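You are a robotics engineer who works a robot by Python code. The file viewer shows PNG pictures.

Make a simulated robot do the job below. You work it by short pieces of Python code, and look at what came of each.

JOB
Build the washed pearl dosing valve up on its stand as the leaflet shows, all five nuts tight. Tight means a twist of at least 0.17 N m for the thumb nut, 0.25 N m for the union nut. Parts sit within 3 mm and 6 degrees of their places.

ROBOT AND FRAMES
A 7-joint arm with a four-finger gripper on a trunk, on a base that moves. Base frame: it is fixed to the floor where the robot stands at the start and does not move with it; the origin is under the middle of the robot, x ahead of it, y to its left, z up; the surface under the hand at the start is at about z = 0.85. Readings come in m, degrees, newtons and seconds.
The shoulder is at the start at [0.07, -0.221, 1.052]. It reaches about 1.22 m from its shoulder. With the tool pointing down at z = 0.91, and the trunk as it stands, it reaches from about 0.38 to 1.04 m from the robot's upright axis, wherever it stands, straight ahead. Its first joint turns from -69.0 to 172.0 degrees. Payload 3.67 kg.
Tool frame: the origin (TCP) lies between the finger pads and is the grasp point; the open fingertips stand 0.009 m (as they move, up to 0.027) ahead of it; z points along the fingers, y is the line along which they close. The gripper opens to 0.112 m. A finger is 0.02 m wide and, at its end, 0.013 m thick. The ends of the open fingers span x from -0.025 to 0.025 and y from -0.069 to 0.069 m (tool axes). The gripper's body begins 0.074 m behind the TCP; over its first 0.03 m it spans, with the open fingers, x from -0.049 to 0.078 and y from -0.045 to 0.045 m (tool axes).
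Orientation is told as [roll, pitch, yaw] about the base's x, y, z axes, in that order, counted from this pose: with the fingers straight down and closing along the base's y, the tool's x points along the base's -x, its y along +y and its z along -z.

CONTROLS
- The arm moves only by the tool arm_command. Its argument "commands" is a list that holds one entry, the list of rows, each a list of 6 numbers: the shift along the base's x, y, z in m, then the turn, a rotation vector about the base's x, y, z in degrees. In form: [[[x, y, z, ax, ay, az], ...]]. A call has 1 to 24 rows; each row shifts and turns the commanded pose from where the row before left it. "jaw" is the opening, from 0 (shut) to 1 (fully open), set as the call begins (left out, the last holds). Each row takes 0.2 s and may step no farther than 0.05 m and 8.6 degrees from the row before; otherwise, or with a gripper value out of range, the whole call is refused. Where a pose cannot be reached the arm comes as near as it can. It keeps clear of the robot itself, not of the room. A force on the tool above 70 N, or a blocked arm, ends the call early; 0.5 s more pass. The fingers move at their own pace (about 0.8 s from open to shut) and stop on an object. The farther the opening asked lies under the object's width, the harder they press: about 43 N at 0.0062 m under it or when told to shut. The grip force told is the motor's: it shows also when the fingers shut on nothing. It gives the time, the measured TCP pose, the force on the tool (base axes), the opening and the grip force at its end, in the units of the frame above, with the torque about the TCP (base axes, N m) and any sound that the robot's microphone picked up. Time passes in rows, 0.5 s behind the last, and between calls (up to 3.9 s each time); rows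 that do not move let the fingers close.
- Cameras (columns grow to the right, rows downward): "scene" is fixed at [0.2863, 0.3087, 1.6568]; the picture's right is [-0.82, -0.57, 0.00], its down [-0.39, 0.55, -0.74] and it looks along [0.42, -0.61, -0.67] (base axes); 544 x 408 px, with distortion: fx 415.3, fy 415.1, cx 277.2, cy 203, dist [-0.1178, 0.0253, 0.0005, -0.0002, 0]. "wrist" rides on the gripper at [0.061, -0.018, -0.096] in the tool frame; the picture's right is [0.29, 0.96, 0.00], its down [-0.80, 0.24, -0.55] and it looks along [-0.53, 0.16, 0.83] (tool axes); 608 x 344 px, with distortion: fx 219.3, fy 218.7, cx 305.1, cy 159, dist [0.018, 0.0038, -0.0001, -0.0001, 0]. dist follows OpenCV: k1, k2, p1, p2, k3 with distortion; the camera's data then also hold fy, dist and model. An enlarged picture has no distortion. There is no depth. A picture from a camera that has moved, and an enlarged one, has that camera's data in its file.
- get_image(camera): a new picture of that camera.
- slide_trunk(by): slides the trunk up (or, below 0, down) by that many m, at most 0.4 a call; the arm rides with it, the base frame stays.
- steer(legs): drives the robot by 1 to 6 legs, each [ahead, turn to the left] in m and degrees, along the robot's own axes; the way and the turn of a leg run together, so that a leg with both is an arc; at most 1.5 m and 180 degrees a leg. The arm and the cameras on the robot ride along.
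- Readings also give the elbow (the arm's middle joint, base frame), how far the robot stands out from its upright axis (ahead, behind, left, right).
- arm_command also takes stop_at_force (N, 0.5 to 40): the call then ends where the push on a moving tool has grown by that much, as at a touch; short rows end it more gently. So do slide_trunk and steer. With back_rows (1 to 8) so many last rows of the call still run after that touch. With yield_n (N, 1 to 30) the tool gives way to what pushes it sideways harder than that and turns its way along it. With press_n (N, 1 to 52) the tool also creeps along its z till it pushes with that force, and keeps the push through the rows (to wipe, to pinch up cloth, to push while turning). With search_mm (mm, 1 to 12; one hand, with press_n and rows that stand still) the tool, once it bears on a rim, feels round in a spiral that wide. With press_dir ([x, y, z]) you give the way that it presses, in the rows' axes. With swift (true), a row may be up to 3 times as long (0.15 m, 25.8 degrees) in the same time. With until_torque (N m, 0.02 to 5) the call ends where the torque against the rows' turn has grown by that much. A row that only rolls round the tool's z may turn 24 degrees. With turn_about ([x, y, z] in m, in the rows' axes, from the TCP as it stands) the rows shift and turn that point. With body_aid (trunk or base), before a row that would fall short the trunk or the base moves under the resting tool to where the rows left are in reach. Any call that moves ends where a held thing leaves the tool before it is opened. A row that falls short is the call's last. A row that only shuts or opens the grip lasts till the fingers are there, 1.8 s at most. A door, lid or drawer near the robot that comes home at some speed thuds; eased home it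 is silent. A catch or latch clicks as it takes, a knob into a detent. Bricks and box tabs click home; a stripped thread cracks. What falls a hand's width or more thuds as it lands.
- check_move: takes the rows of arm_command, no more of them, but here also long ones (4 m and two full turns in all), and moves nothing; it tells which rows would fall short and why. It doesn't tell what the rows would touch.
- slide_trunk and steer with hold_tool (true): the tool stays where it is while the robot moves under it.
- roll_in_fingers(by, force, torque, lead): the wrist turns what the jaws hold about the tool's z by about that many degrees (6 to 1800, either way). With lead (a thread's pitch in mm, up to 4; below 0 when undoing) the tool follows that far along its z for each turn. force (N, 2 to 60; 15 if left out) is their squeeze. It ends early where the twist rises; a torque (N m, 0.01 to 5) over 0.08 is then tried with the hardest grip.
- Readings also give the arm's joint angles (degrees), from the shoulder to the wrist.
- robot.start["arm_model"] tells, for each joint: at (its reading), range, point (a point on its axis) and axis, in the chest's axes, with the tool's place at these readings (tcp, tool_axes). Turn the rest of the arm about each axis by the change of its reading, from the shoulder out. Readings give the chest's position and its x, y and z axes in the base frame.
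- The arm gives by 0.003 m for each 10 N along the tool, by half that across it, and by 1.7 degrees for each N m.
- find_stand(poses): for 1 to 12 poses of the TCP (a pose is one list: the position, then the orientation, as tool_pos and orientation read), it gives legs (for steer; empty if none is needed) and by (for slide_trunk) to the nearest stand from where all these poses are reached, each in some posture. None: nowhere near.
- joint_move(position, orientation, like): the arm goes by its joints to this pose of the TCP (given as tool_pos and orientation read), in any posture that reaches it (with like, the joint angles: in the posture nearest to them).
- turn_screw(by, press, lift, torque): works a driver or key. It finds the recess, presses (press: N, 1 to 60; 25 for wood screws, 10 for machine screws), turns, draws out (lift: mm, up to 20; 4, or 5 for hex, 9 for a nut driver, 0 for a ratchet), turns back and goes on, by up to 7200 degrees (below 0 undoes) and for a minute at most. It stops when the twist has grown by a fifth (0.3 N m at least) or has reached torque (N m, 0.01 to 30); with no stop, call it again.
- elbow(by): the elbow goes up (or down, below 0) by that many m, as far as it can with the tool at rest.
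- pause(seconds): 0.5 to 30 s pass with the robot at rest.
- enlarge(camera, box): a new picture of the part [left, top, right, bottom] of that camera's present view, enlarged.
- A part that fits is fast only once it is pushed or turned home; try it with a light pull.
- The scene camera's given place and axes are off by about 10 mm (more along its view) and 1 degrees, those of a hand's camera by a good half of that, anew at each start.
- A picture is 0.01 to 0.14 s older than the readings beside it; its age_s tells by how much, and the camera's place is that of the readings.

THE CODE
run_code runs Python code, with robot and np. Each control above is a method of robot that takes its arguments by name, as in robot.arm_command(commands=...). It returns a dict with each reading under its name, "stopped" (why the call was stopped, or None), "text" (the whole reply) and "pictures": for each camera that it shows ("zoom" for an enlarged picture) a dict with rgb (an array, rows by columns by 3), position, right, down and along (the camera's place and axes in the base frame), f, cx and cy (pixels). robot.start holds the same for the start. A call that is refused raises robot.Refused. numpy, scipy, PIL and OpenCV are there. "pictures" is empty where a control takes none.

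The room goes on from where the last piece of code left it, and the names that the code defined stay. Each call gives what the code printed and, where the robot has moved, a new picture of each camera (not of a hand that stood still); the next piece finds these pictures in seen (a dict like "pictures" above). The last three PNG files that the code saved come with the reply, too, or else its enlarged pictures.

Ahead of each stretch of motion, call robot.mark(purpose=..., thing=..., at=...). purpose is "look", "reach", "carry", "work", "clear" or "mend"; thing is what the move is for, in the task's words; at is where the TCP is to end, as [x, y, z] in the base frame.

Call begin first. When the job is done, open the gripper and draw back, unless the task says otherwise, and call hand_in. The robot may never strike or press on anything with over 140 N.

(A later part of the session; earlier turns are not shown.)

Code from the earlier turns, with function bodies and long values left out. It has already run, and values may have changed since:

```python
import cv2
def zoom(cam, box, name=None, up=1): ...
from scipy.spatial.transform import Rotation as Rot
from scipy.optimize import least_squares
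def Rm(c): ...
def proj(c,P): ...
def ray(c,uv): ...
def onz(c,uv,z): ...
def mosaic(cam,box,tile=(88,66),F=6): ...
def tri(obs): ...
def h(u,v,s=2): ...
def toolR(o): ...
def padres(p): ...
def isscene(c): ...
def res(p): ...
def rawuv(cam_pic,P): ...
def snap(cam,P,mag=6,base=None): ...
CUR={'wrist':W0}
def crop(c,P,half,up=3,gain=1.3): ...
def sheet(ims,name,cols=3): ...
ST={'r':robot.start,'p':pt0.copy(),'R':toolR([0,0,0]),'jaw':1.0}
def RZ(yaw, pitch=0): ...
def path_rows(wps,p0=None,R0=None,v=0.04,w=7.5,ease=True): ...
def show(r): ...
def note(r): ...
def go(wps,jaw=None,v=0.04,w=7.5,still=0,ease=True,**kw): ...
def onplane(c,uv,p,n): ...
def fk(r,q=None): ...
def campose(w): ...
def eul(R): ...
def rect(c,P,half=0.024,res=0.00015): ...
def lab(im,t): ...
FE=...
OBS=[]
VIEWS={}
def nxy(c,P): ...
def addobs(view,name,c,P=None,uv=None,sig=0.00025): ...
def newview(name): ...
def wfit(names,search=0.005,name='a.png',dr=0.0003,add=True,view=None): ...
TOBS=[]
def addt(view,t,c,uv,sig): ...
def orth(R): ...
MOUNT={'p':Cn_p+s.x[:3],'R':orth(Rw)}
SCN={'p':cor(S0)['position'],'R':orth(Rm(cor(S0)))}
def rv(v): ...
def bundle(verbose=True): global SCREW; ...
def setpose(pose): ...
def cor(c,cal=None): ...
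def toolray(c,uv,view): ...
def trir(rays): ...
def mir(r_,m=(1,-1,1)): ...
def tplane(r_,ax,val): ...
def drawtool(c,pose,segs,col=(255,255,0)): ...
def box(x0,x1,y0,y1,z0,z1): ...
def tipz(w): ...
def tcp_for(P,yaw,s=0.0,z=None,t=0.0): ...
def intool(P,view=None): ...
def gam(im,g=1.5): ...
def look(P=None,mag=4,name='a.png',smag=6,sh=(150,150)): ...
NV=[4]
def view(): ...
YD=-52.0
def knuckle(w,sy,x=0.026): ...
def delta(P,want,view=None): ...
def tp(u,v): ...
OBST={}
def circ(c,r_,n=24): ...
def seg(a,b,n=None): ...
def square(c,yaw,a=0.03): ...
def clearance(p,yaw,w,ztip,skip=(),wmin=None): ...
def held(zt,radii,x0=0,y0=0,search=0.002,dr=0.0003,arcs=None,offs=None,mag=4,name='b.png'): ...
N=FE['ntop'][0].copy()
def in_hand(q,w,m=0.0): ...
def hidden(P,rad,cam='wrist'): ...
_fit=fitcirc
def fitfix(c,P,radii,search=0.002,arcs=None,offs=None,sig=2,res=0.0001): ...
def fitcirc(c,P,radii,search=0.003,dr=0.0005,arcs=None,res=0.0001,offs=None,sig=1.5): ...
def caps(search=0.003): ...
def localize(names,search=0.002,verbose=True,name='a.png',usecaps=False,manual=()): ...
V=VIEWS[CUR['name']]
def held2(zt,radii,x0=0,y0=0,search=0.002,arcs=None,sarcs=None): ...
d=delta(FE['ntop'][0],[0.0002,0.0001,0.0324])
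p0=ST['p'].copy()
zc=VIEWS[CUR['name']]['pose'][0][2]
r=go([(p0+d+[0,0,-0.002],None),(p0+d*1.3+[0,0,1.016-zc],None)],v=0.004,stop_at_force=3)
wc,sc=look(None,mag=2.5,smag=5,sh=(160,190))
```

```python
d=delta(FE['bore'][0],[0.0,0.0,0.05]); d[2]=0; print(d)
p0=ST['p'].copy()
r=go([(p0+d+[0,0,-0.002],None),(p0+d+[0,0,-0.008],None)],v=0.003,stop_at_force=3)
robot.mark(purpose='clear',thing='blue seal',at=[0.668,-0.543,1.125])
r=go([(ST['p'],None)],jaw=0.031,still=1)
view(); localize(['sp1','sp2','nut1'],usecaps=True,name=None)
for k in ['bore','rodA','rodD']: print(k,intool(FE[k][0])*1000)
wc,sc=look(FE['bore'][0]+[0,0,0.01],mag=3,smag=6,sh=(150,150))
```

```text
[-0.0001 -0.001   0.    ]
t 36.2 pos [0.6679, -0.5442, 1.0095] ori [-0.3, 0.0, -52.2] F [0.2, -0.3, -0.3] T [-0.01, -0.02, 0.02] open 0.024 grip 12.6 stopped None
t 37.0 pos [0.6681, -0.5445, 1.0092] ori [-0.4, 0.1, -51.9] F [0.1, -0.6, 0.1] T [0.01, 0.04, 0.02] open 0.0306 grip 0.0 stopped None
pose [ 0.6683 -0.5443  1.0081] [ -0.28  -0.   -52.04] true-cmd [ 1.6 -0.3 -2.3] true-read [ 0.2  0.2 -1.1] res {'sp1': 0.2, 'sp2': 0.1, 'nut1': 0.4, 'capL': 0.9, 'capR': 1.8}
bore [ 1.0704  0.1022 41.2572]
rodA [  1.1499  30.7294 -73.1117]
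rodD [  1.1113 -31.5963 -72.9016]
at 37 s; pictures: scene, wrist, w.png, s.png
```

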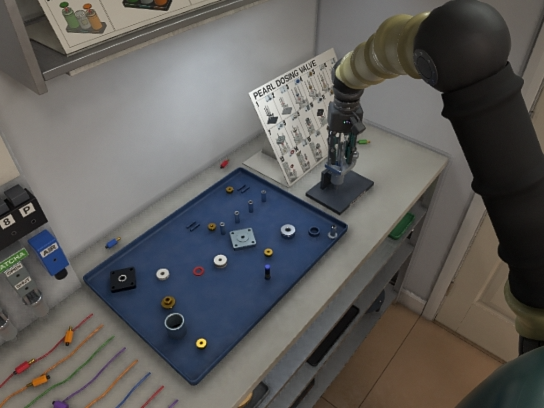

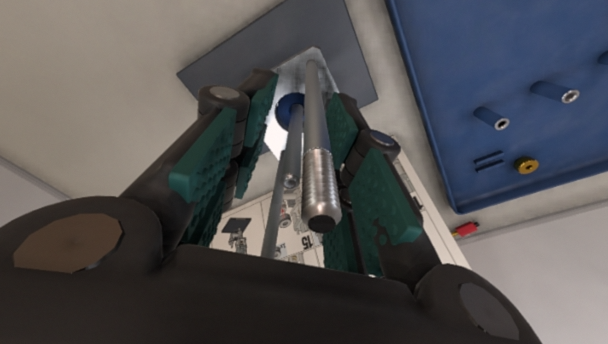

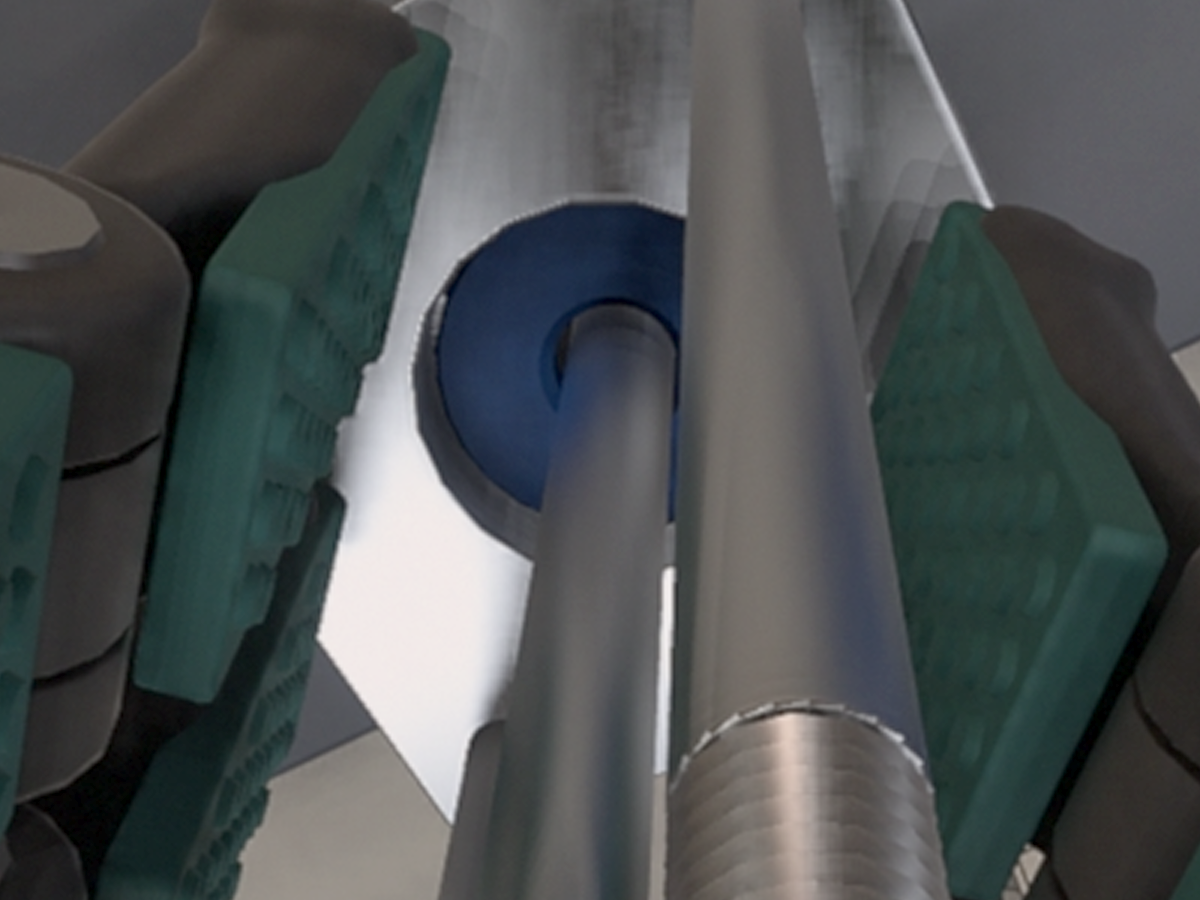

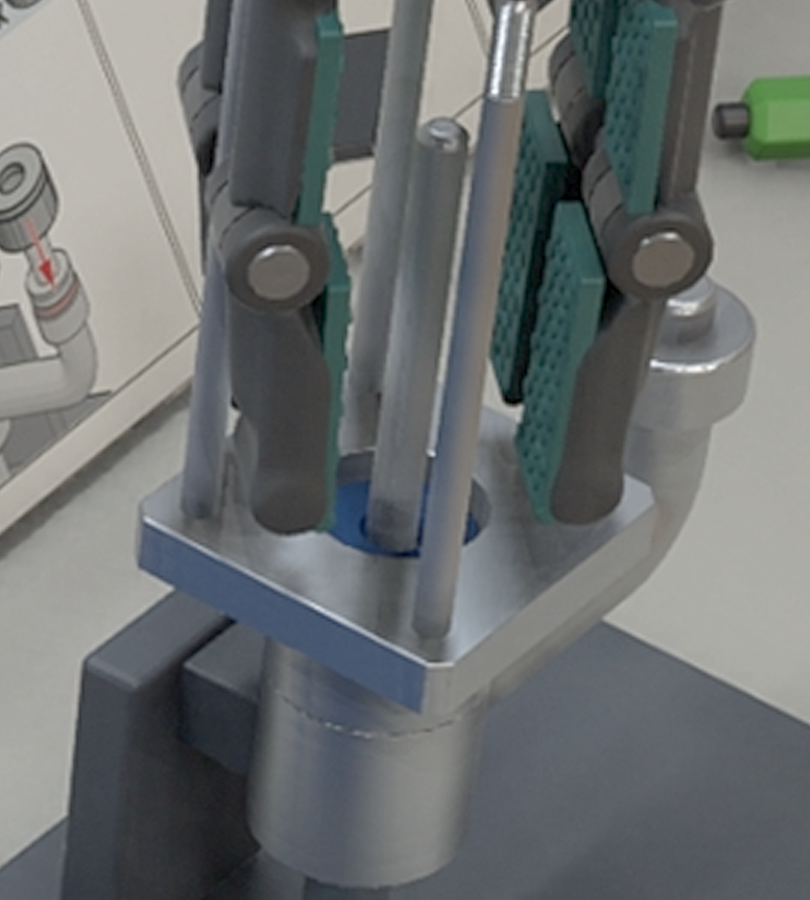

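```python
def rise_out(z=1.122,v=0.025,dxy=(0,0),jaw=None):
    zc=VIEWS[CUR['name']]['pose'][0][2]; p0=ST['p'].copy()
    return go([(p0+[dxy[0],dxy[1],0.01],None),(p0+[dxy[0],dxy[1],z-zc],None)],v=v,jaw=jaw)
d=delta(FE['bore'][0],[0,0,0.04])
r=rise_out(dxy=d[:2]*0.6)
def chk(wps,**kw):
    rows,_,_=path_rows(wps,**kw); t=robot.check_move(commands=[rows])['text']; print(len(rows),t); return t.startswith('every')
pb=FE['brass'][0].copy()
print(clearance(pb,YD,0.030,0.862,['brass']))
wps=[([0.68,-0.49,1.13],None),([0.74,-0.25,1.06],None),([pb[0]-0.005,pb[1]-0.025,0.96],None),([pb[0],pb[1],0.925],None)]
chk(wps,v=0.045)
z=snap('scene',pb-[0,0,0.008]); c=crop(z,pb-[0,0,0.008],70,up=6,gain=1.8)
im=c['rgb'].copy(); t=np.linspace(0,2*np.pi,60)
for rad,zz in [(0.009,pb[2]),(0.009,pb[2]-0.009),(0.016,pb[2]-0.009),(0.016,pb[2]-0.012),(0.013,0.8535)]:
    cv2.polylines(im,[np.int32(proj(c,np.c_[pb[0]+rad*np.cos(t),pb[1]+rad*np.sin(t),np.full(60,zz)]))],False,(0,255,0),1)
sheet([c['rgb'],im],'a.png',2)
```

```text
t 38.6 pos [0.6658, -0.5434, 1.123] ori [-0.4, 0.1, -51.9] F [0.3, 0.1, -0.1] T [0.01, -0.03, 0.02] open 0.0306 grip 0.0 stopped None
[(np.float64(28.2), 'tube'), (np.float64(53.8), 'rim'), (np.float64(58.9), 'cap')]
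15 every row is in reach
at 39 s; pictures: scene, wrist, a.png
```

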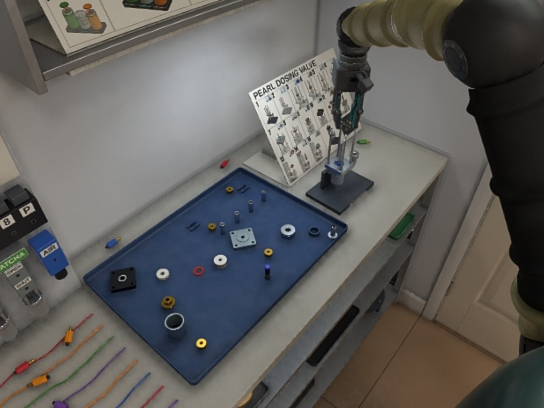

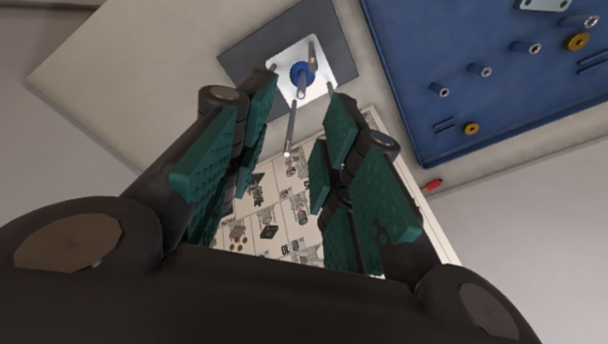

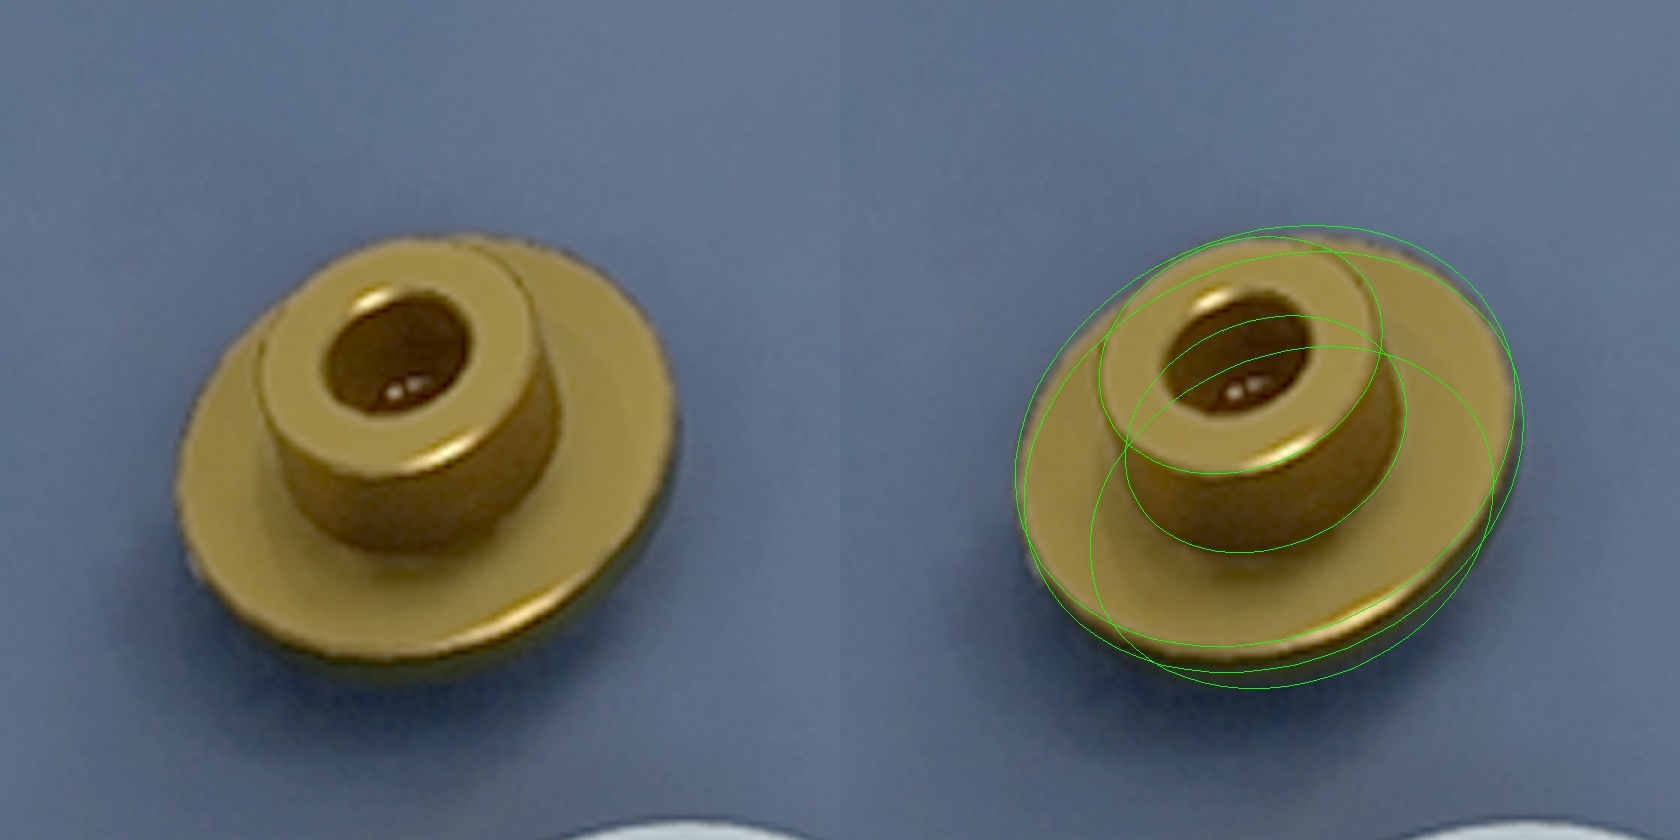

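```python
def view():
    NV[0]+=1; n='v%d'%NV[0]; newview(n); V=VIEWS[n]; V['usecmd']=False
    V['pose']=(np.array(ST['r']['tool_pos']),toolR(ST['r']['orientation'])); return n
def tipfix():
    """needle tip from both cameras"""
    P=FE['ntop'][0]; zw=snap('wrist',P); Qw,_,o1=fitcirc(zw,P,[0.0017,0.0028],search=0.002,dr=0.0001,sig=1.5)
    zs_=snap('scene',P); c=crop(zs_,P,25,up=6,gain=1.2); im=c['rgb'].copy(); cv2.circle(im,tuple(np.int32(proj(c,Qw)[0])),2,(255,0,0),-1)
    sheet([o1,im],'b.png',2); print('tip',Qw,'moved',(Qw-P)*1000,'from bore',(Qw-FE['bore'][0])*1000); return Qw
view(); localize(['rodB','rodC','bore','sp1','sp2','sp3','nut1','nut2'],usecaps=True,name=None); NT=tipfix()
robot.mark(purpose='reach',thing='brass gland',at=[float(pb[0]),float(pb[1]),0.891])
r=go(wps,v=0.045,still=1)
view(); localize(['brass','tube','white','red','nut4','cap','piston'],search=0.003,usecaps=True)
print(intool(FE['brass'][0])*1000); print(r['text'])
```

```text
pose [ 0.6657 -0.5443  1.1227] [ -0.25  -0.09 -52.06] true-cmd [-0.7 -0.9 -1.6] true-read [-0.1 -0.9 -0.3] res {'rodB': 0.6, 'rodC': 3.3, 'bore': 0.5, 'sp1': 0.7, 'sp2': 0.2, 'sp3': 0.5, 'nut1': 0.4, 'nut2': 0.1, 'capL': 1.7, 'capR': 0.7}
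tip [ 0.6683 -0.5438  1.0366] moved [ 0.3196 -0.6472  0.    ] from bore [ 0.7328 -0.3179 69.7176]
t 42.2 pos [0.7949, 0.0091, 0.9249] ori [-0.4, 0.1, -51.9] F [1.7, -0.3, -0.8] T [-0.01, -0.01, 0.02] open 0.0306 grip 0.1 stopped None
pose [0.7947 0.0083 0.9264] [ -0.39  -0.01 -51.91] true-cmd [2.4 0.8 1.4] true-read [-0.2 -0.8  1.5] res {'brass': 0.1, 'white': 1.1, 'capL': 1.5, 'capR': 1.6}
[ 0.848  -1.9748 54.3056]
t: 42.2
tool_pos: [0.7949, 0.0091, 0.9249]
orientation: [-0.4, 0.1, -51.9]
ft_force: [1.7, -0.3, -0.8]
torque: [-0.01, -0.01, 0.02]
opening: 0.0306
gripper_force: 0.1
joint angles: [140.9, -12.7, 12.1, 88.4, 2.4, -51.2, 67.9]
elbow: [0.4166, -0.1007, 1.4235]
joints allow a turn about the tool's z of: [10.0, -280.0]
trunk travel left (down, up): [-0.5, 0.34]
robot x, y, heading: [-0.0009, -0.0, -0.4]
stands out: [0.861, 0.28, 0.3, 0.302]
chest position: [0.0003, -0.0, 1.0505]
chest axes: [[1.0, 0.0001, -0.0004], [-0.0001, 1.0, 0.0004], [0.0004, -0.0004, 1.0]]
at 42 s; pictures: scene, wrist, b.png, a.png
```

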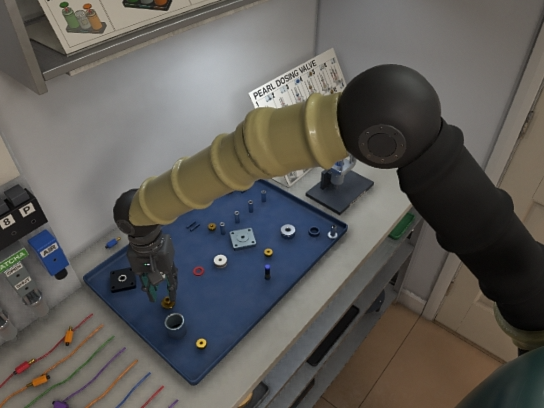

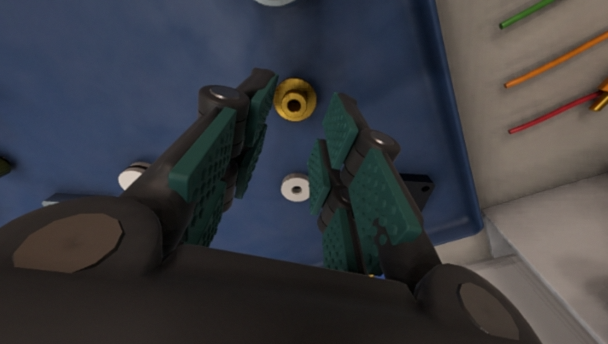

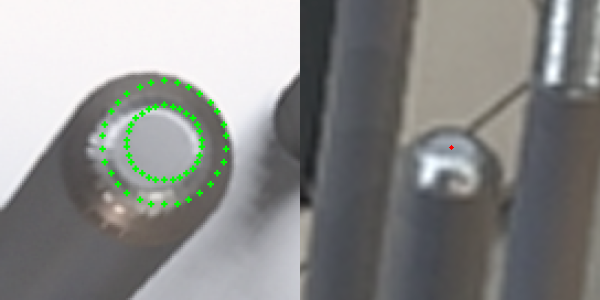

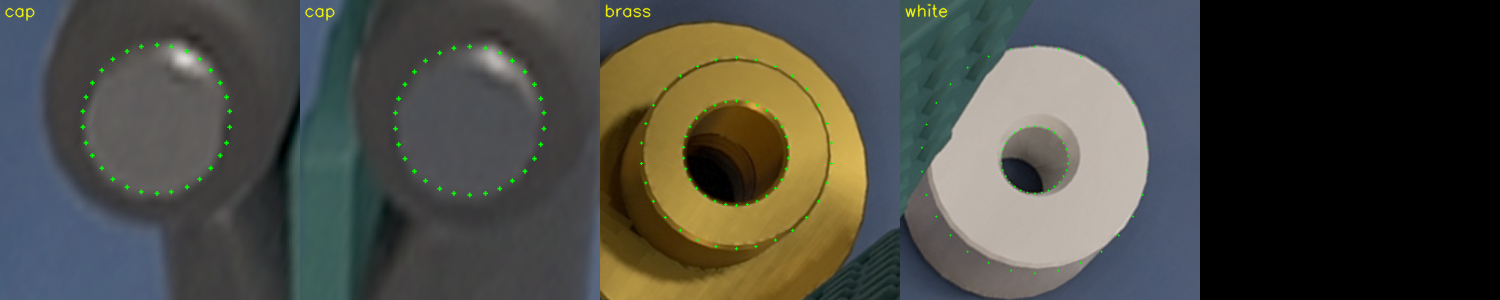

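```python
FE['ntop'][0]=np.array([0.6683,-0.5436,1.0366]); OBS[:]=[o for o in OBS if o[1]!='ntop']
def descend(P,want,jaw=None,guard=6,v=0.012,zfirst=0.45):
    d=delta(P,want); p0=ST['p'].copy(); print('shift',d*1000)
    return go([(p0+[d[0],d[1],d[2]*zfirst],None),(p0+d,None)],v=v,jaw=jaw)
r=descend(FE['brass'][0],[0,0,0.0200],jaw=0.026)
r=go([(ST['p'],None)],jaw=0.0128,still=1)
view(); H=held(0.020,[0.0087,0.0049],dr=0.0003); wc,sc=look(None,mag=3)
```

```text
shift [ -2.2564  -0.6996 -34.2916]
t 43.2 pos [0.7913, 0.0076, 0.8905] ori [-0.3, 0.0, -52.2] F [-0.7, -0.4, 1.7] T [-0.02, -0.03, 0.01] open 0.025 grip 0.1 stopped None
t 43.9 pos [0.7914, 0.0077, 0.8902] ori [-0.2, 0.0, -52.2] F [0.6, 0.4, 1.9] T [0.01, -0.02, 0.04] open 0.0138 grip 5.9 stopped None
held at [-1.3028  0.1157 20.    ] [8.8369 5.0579]
at 44 s; pictures: scene, wrist, b.png, w.png, s.png
```

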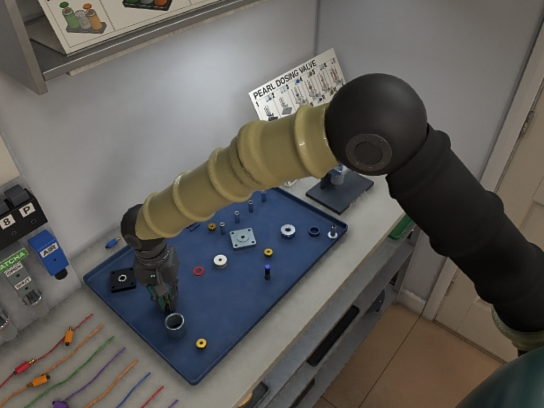

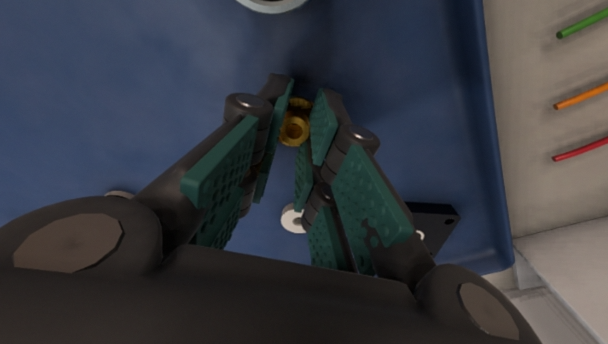

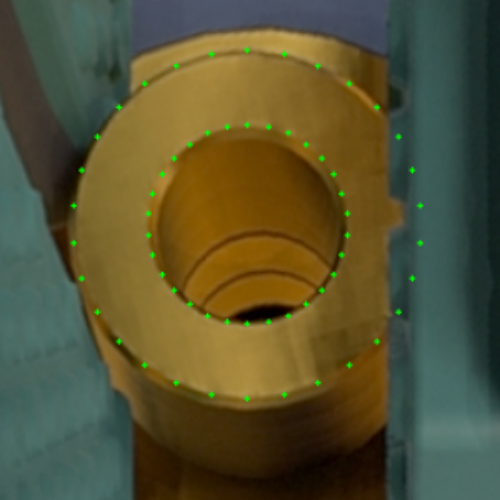

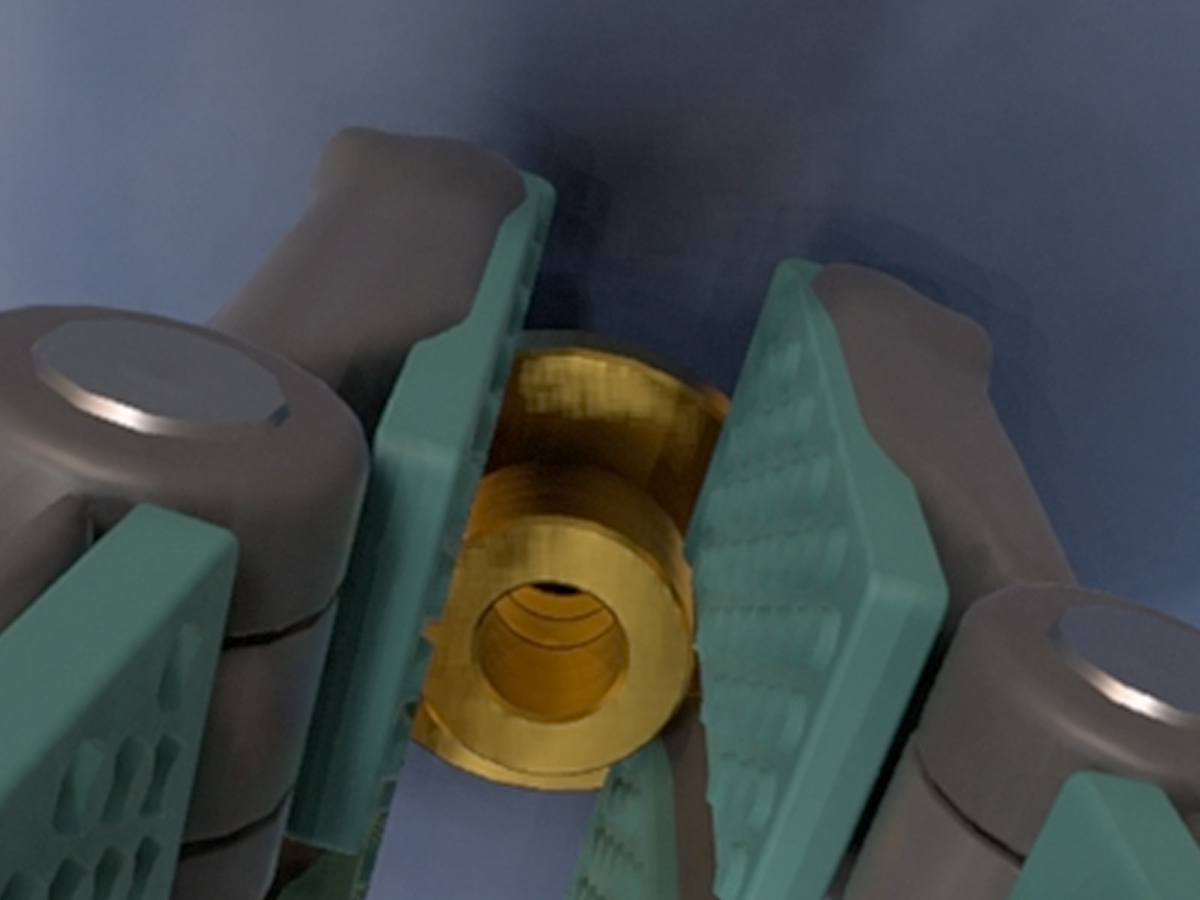

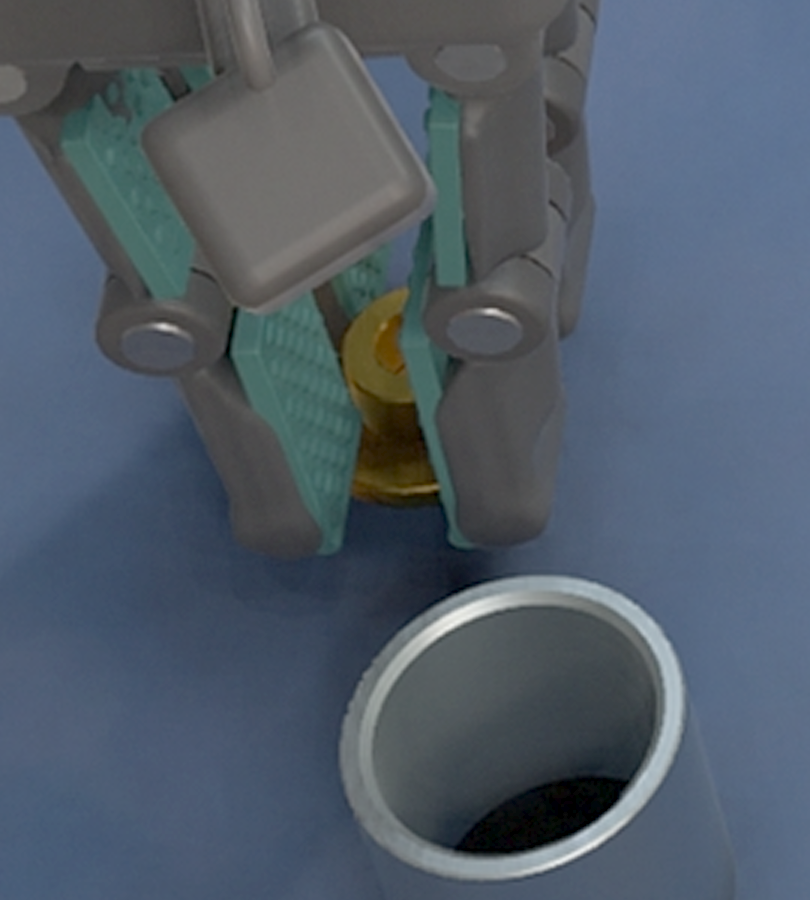

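```python
del OBST['brass']
N=FE['ntop'][0].copy()
def sync():
    """after a move in free air: take the measured pose as the starting point of the next rows"""
    ST['p']=VIEWS[CUR['name']]['pose'][0].copy()
sync()
robot.mark(purpose='carry',thing='brass gland',at=[float(N[0]),float(N[1]),1.008])
p0=ST['p'].copy()
wps=[(p0+[0,0,0.035],None),(p0+[-0.005,-0.04,0.085],None),([0.72,-0.33,1.11],None),([0.676,-0.49,1.142],None),([N[0],N[1],1.138],None),([N[0],N[1],1.12],None)]
if chk(wps,v=0.042): r=go(wps,v=0.042,still=1)
view(); localize(['rodB','bore','sp1','sp2','sp3','nut1','nut2'],usecaps=True)
held2(0.0175,[0.0087,0.0049])
for k in ['ntop','rodA','rodD']: print(k,intool(FE[k][0])*1000)
wc,sc=look(N+[0,0,0.04],mag=2.5,smag=5,sh=(160,190))
```

```text
18 every row is in reach
t 48.9 pos [0.6662, -0.5436, 1.1191] ori [-0.3, 0.1, -52.2] F [-0.2, 0.5, 0.1] T [-0.01, -0.02, -0.01] open 0.0138 grip 5.6 stopped None
pose [ 0.6678 -0.5434  1.1188] [ -0.27   0.03 -52.11] true-cmd [-0.5  0.2 -1.2] true-read [ 1.6  0.2 -0.3] res {'rodB': 0.6, 'bore': 0.5, 'sp1': 0.6, 'sp2': 0.2, 'sp3': 0.6, 'nut1': 0.6, 'nut2': 0.4, 'capL': 1.6, 'capR': 1.2}
held: wrist [ 0.0305 -0.061  17.5003] scene [ 0.2929 -0.1363 17.5008] both [ 0.0031 -0.1245 17.6408] [0.0829 0.0829]
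ntop [-0.5035  0.6768 82.2257]
rodA [ 0.1702 31.1579 37.6247]
rodD [  0.0548 -31.1677  37.8321]
at 49 s; pictures: scene, wrist, b.png, w.png, s.png
```

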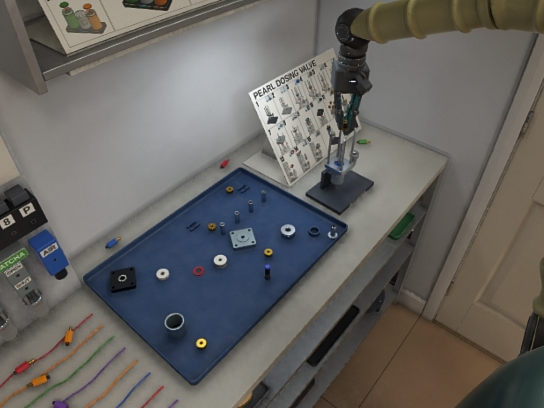

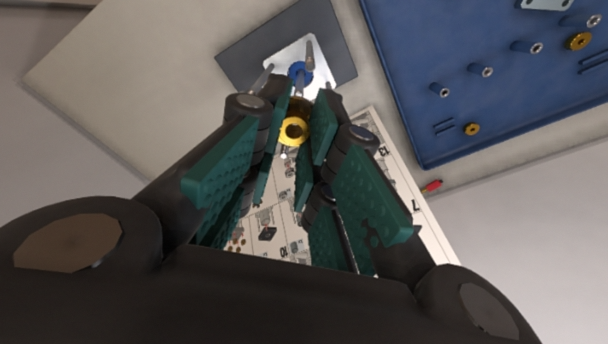

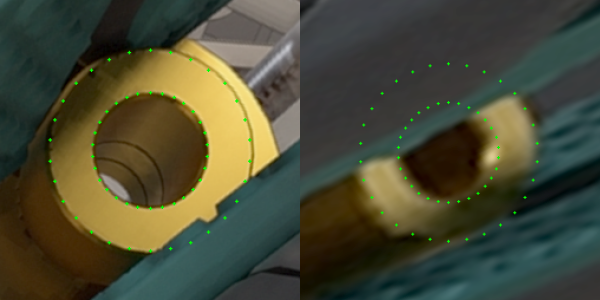

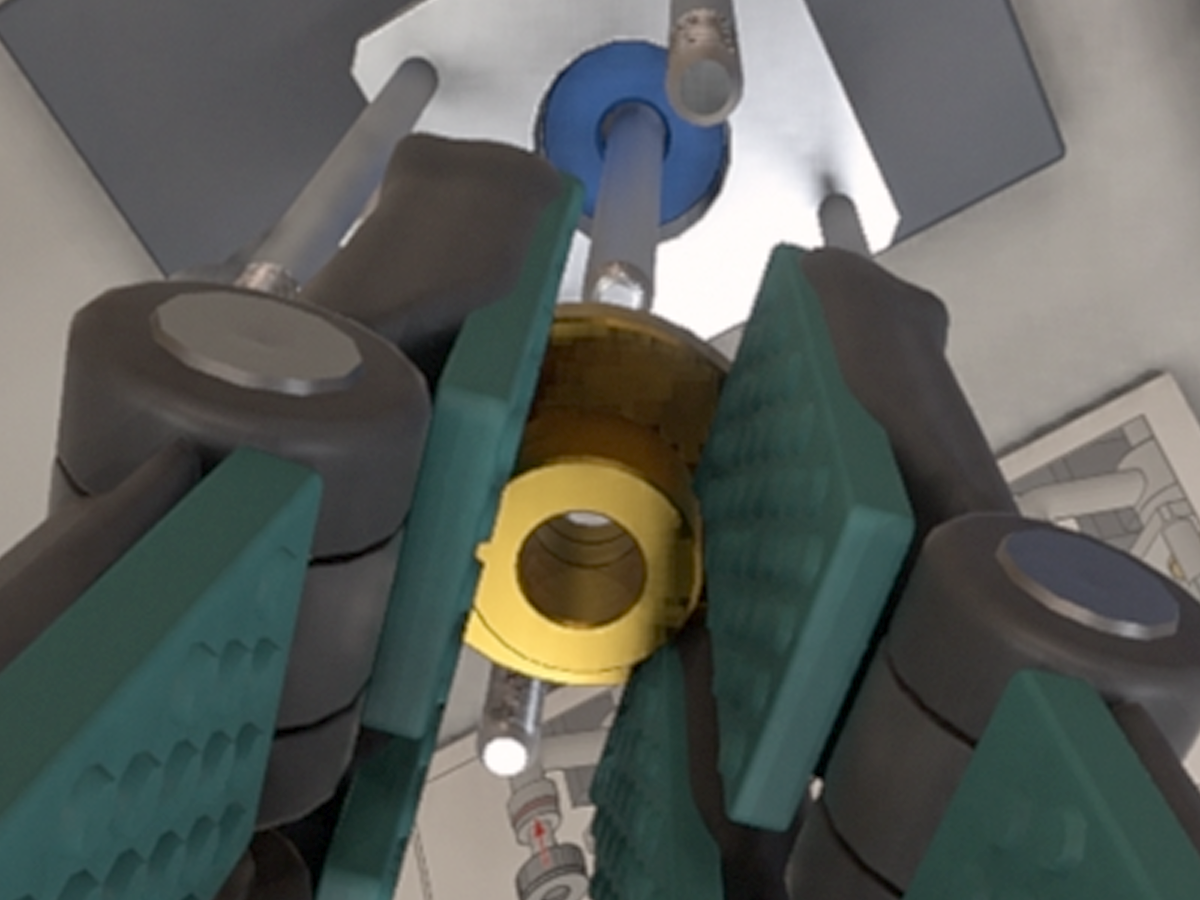

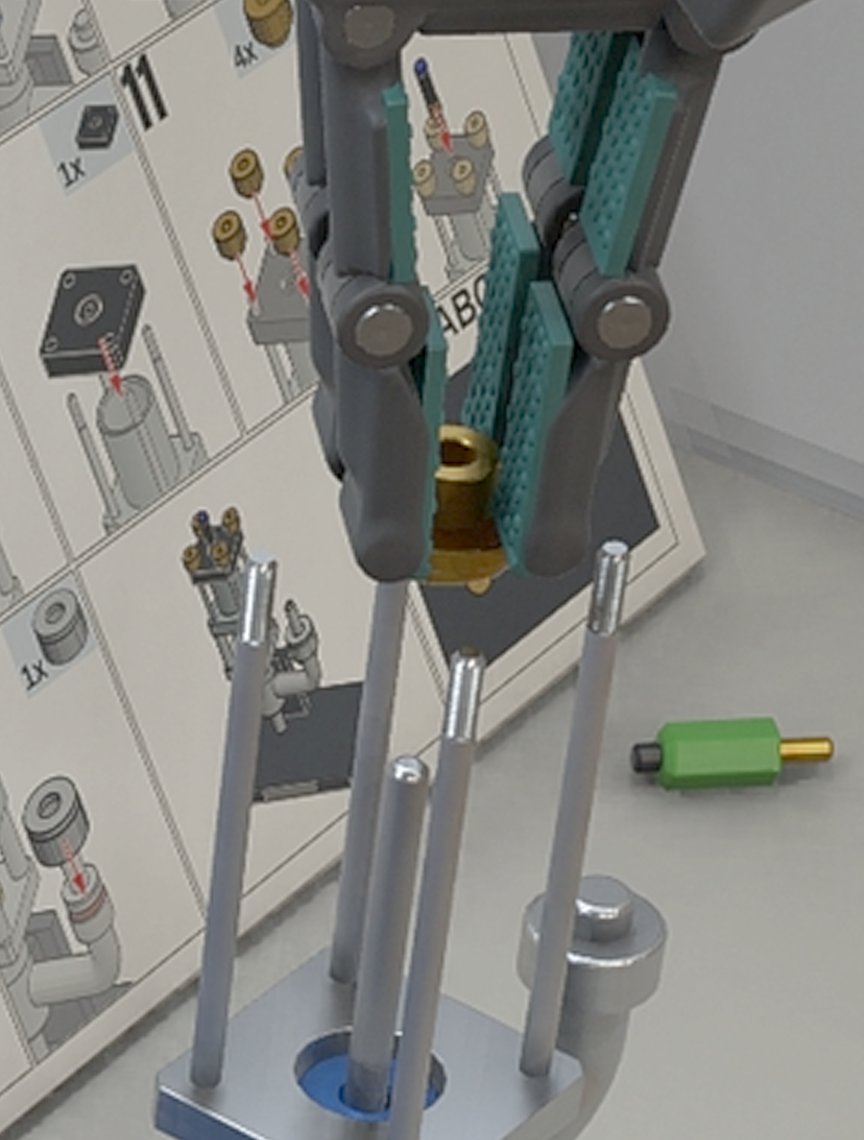

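```python
def slide_down(P,want_xy,zt,guard=3,v=0.005,gain=1.0):
    p,R=VIEWS[CUR['name']]['pose']; q=intool(P); d=delta(P,[want_xy[0],want_xy[1],q[2]])*gain; d[2]=0; p0=ST['p'].copy(); print('shift',d*1000)
    return go([(p0+d+[0,0,-0.003],None),(p0+d+[0,0,zt-p[2]],None)],v=v,stop_at_force=guard)
r=slide_down(0.5*(FE['ntop'][0]+np.r_[FE['bore'][0][:2],1.0366]),(0,0),1.009,v=0.0051)
view(); localize(['sp1','sp2','nut1'],usecaps=True,name=None)
for k in ['bore','rodA','rodD']: print(k,intool(FE[k][0])*1000)
wc,sc=look(FE['bore'][0]+[0,0,0.015],mag=3,smag=6,sh=(150,150))
```

```text
shift [0.4893 0.0782 0.    ]
t 53.9 pos [0.6686, -0.5422, 1.0089] ori [-0.3, 0.1, -52.2] F [-0.5, 0.1, 0.3] T [-0.01, 0.0, 0.01] open 0.0138 grip 5.5 stopped None
pose [ 0.6684 -0.5433  1.009 ] [ -0.29   0.07 -52.16] true-cmd [-0.4  0.2 -1.2] true-read [-0.2 -1.1  0.1] res {'sp1': 0.4, 'sp2': 0.5, 'nut1': 0.5, 'capL': 0.9, 'capR': 1.5}
bore [ 0.327  -0.5309 42.175 ]
rodA [  0.6109  30.0661 -72.2017]
rodD [  0.4396 -32.2593 -71.9755]
at 54 s; pictures: scene, wrist, w.png, s.png
```

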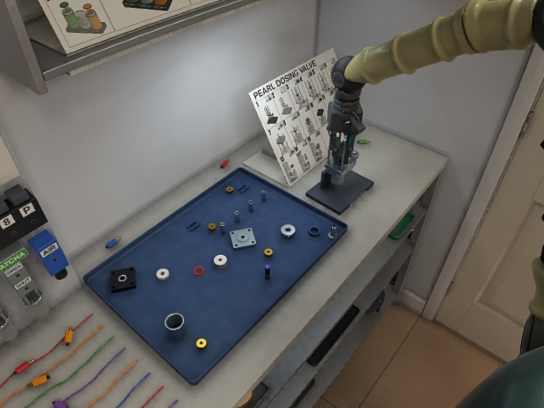

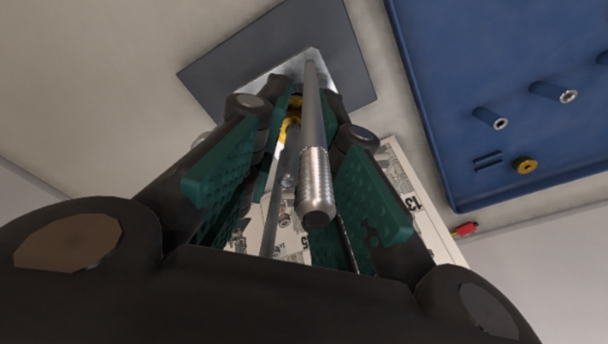

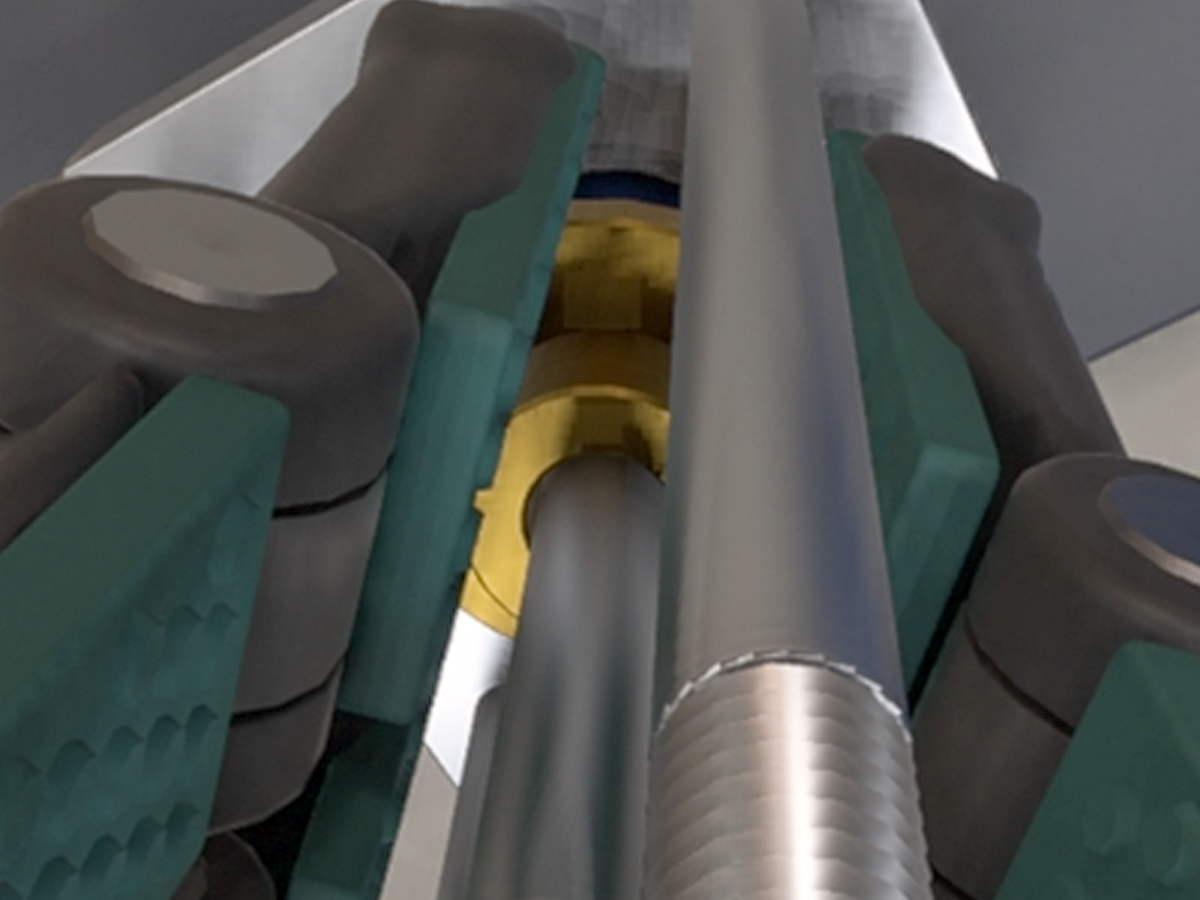

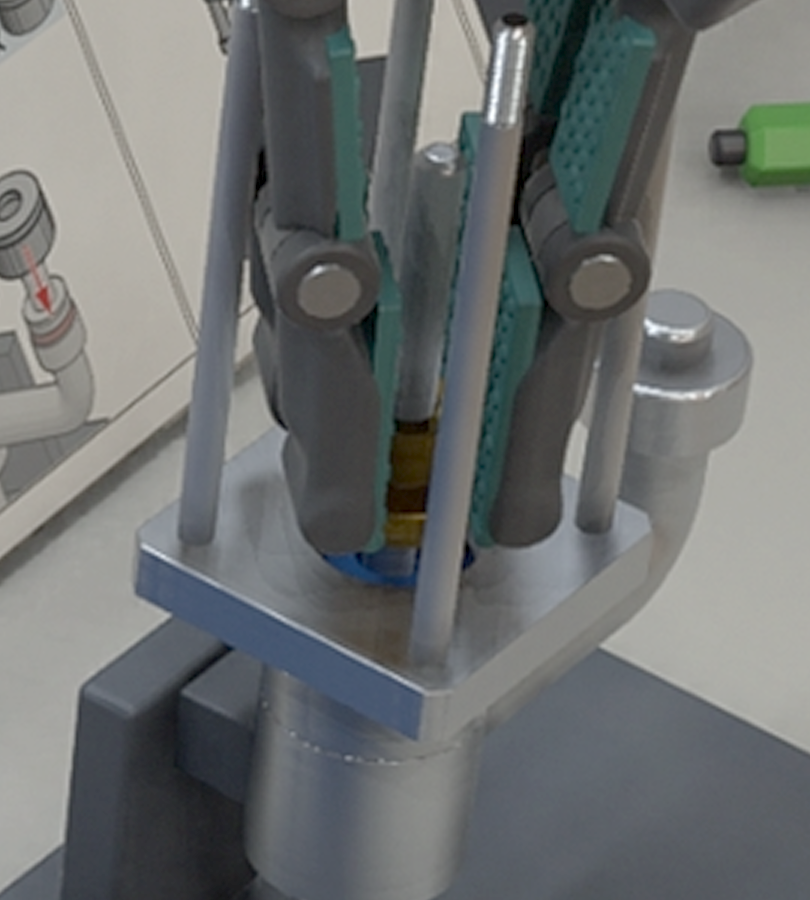

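```python
robot.mark(purpose='clear',thing='brass gland',at=[0.668,-0.543,1.122])
r=go([(ST['p'],None)],jaw=0.024,still=1)
r=rise_out(jaw=0.034)
view(); localize(['rodB','sp1','sp2','sp3','nut1','nut2'],usecaps=True,name=None); NT=tipfix()
def overlay(P,circles,name='s.png',half=(110,120),up=4,cam='scene',mag=6,gain=1.6):
    z=snap(cam,P,mag=mag); c=crop(z,P,half,up=up,gain=gain); im=c['rgb'].copy(); t=np.linspace(0,2*np.pi,48)
    for xy,rad,zz in circles:
        for u in proj(c,np.c_[xy[0]+rad*np.cos(t),xy[1]+rad*np.sin(t),np.full(48,zz)]): cv2.circle(im,tuple(np.int32(np.round(u))),1,(0,255,0),-1)
    if name: sheet([c['rgb'],im],name,2)
    return c
B=FE['bore'][0].copy(); print(B)
c=overlay(B+[0,0,0.005],[(B,0.016,B[2]+0.003),(B,0.009,B[2]+0.013)],half=(100,90))
```

```text
t 54.7 pos [0.6685, -0.5438, 1.0083] ori [-0.3, 0.1, -52.2] F [-1.1, 0.0, 0.3] T [-0.01, 0.02, 0.0] open 0.0235 grip 0.1 stopped None
t 56.4 pos [0.6699, -0.5436, 1.1222] ori [-0.3, 0.2, -52.1] F [0.3, 0.2, 0.6] T [0.01, -0.01, 0.03] open 0.0337 grip 0.1 stopped None
pose [ 0.6694 -0.5435  1.1223] [ -0.23   0.15 -52.08] true-cmd [ 0.6  0.  -0.8] true-read [-0.5  0.1  0.1] res {'rodB': 0.2, 'sp1': 0.5, 'sp2': 0.0, 'sp3': 0.6, 'nut1': 0.6, 'nut2': 0.2, 'capL': 1.5, 'capR': 1.7}
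tip [ 0.6685 -0.5438  1.0366] moved [ 0.2258 -0.163   0.    ] from bore [ 0.934  -0.2829 69.7648]
[ 0.6676 -0.5435  0.9668]
at 56 s; pictures: scene, wrist, b.png, s.png
```

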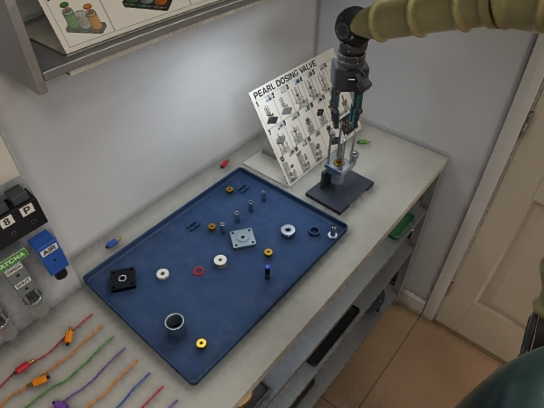

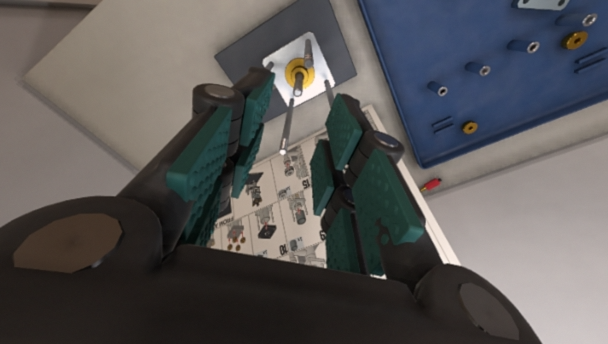

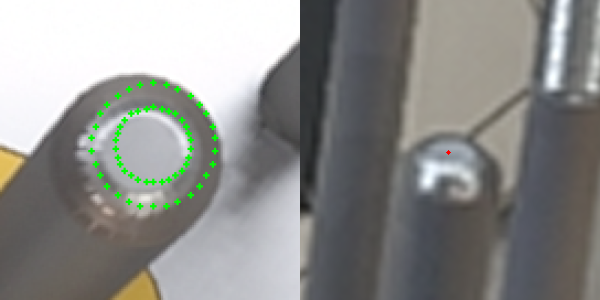

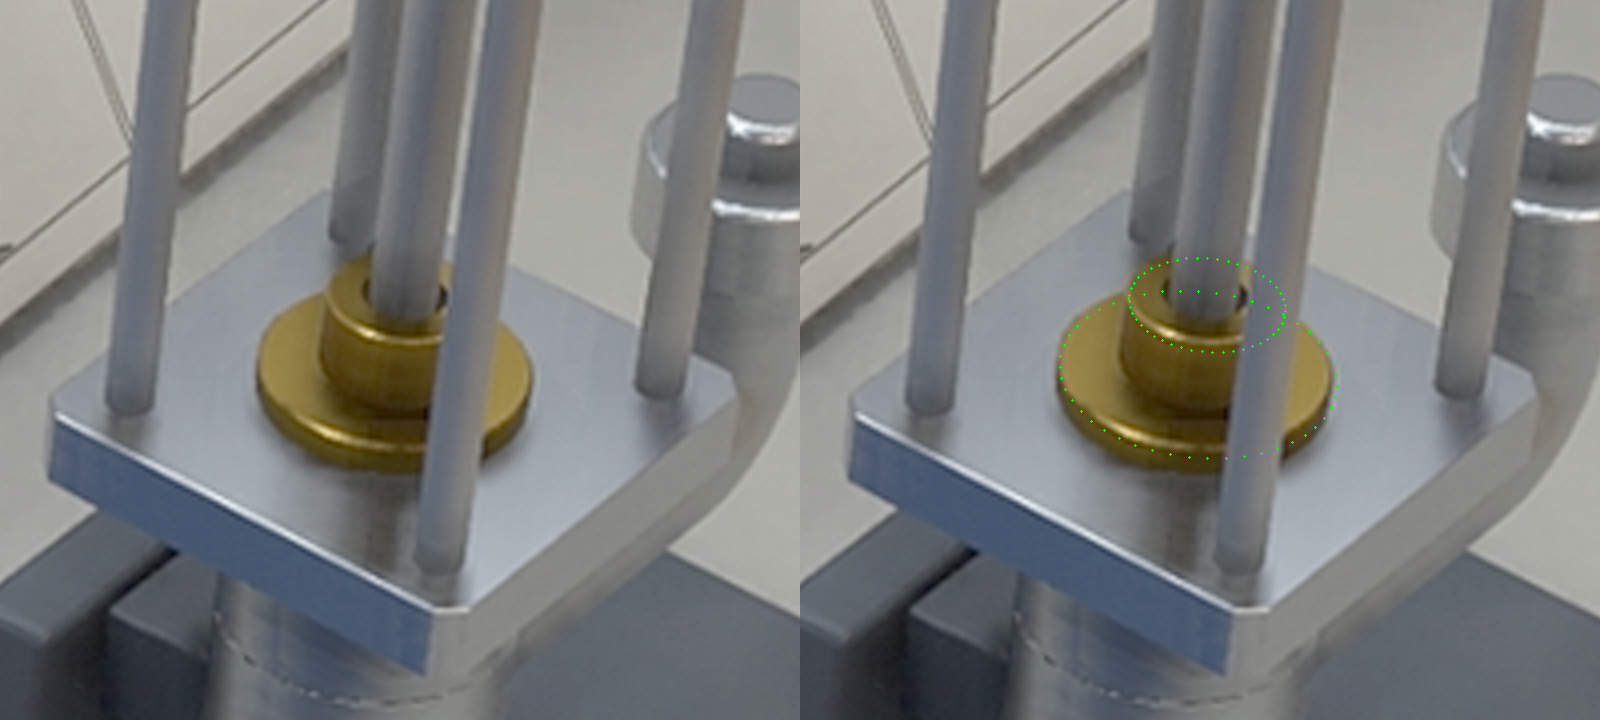

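```python
FE['ntop'][0]=np.array([0.6684,-0.5436,1.0366])
pb=FE['white'][0].copy(); print(pb,clearance(pb,YD,0.040,0.854,['white']))
sync()
robot.mark(purpose='reach',thing='white ring',at=[float(pb[0]),float(pb[1]),0.882])
wps=[([0.685,-0.49,1.13],None),([0.78,-0.25,1.04],None),([pb[0]-0.012,pb[1]-0.025,0.945],None),([pb[0],pb[1],0.912],None)]
if chk(wps,v=0.045): r=go(wps,v=0.045,jaw=0.040,still=1)
view(); FE['white'][1]=[0.015]; localize(['white','tube','red','cap','piston','nut2'],search=0.003,usecaps=True)
print(intool(FE['white'][0])*1000)
```

```text
[ 0.8639 -0.0425  0.861 ] [(np.float64(26.4), 'cap'), (np.float64(40.1), 'red'), (np.float64(88.7), 'rim')]
15 every row is in reach
t 60.1 pos [0.8656, -0.0428, 0.9108] ori [-0.3, 0.2, -52.1] F [-0.2, 0.7, -0.1] T [-0.01, 0.03, 0.01] open 0.0395 grip 0.1 stopped None
pose [ 0.8638 -0.0438  0.9102] [ -0.37   0.13 -52.09] true-cmd [-0.1 -1.3 -1.8] true-read [-1.8 -1.  -0.6] res {'white': 0.1, 'cap': 0.3, 'piston': 0.3, 'capL': 1.5, 'capR': 3.4}
[ 0.8613  1.1658 49.1946]
at 60 s; pictures: scene, wrist, a.png
```

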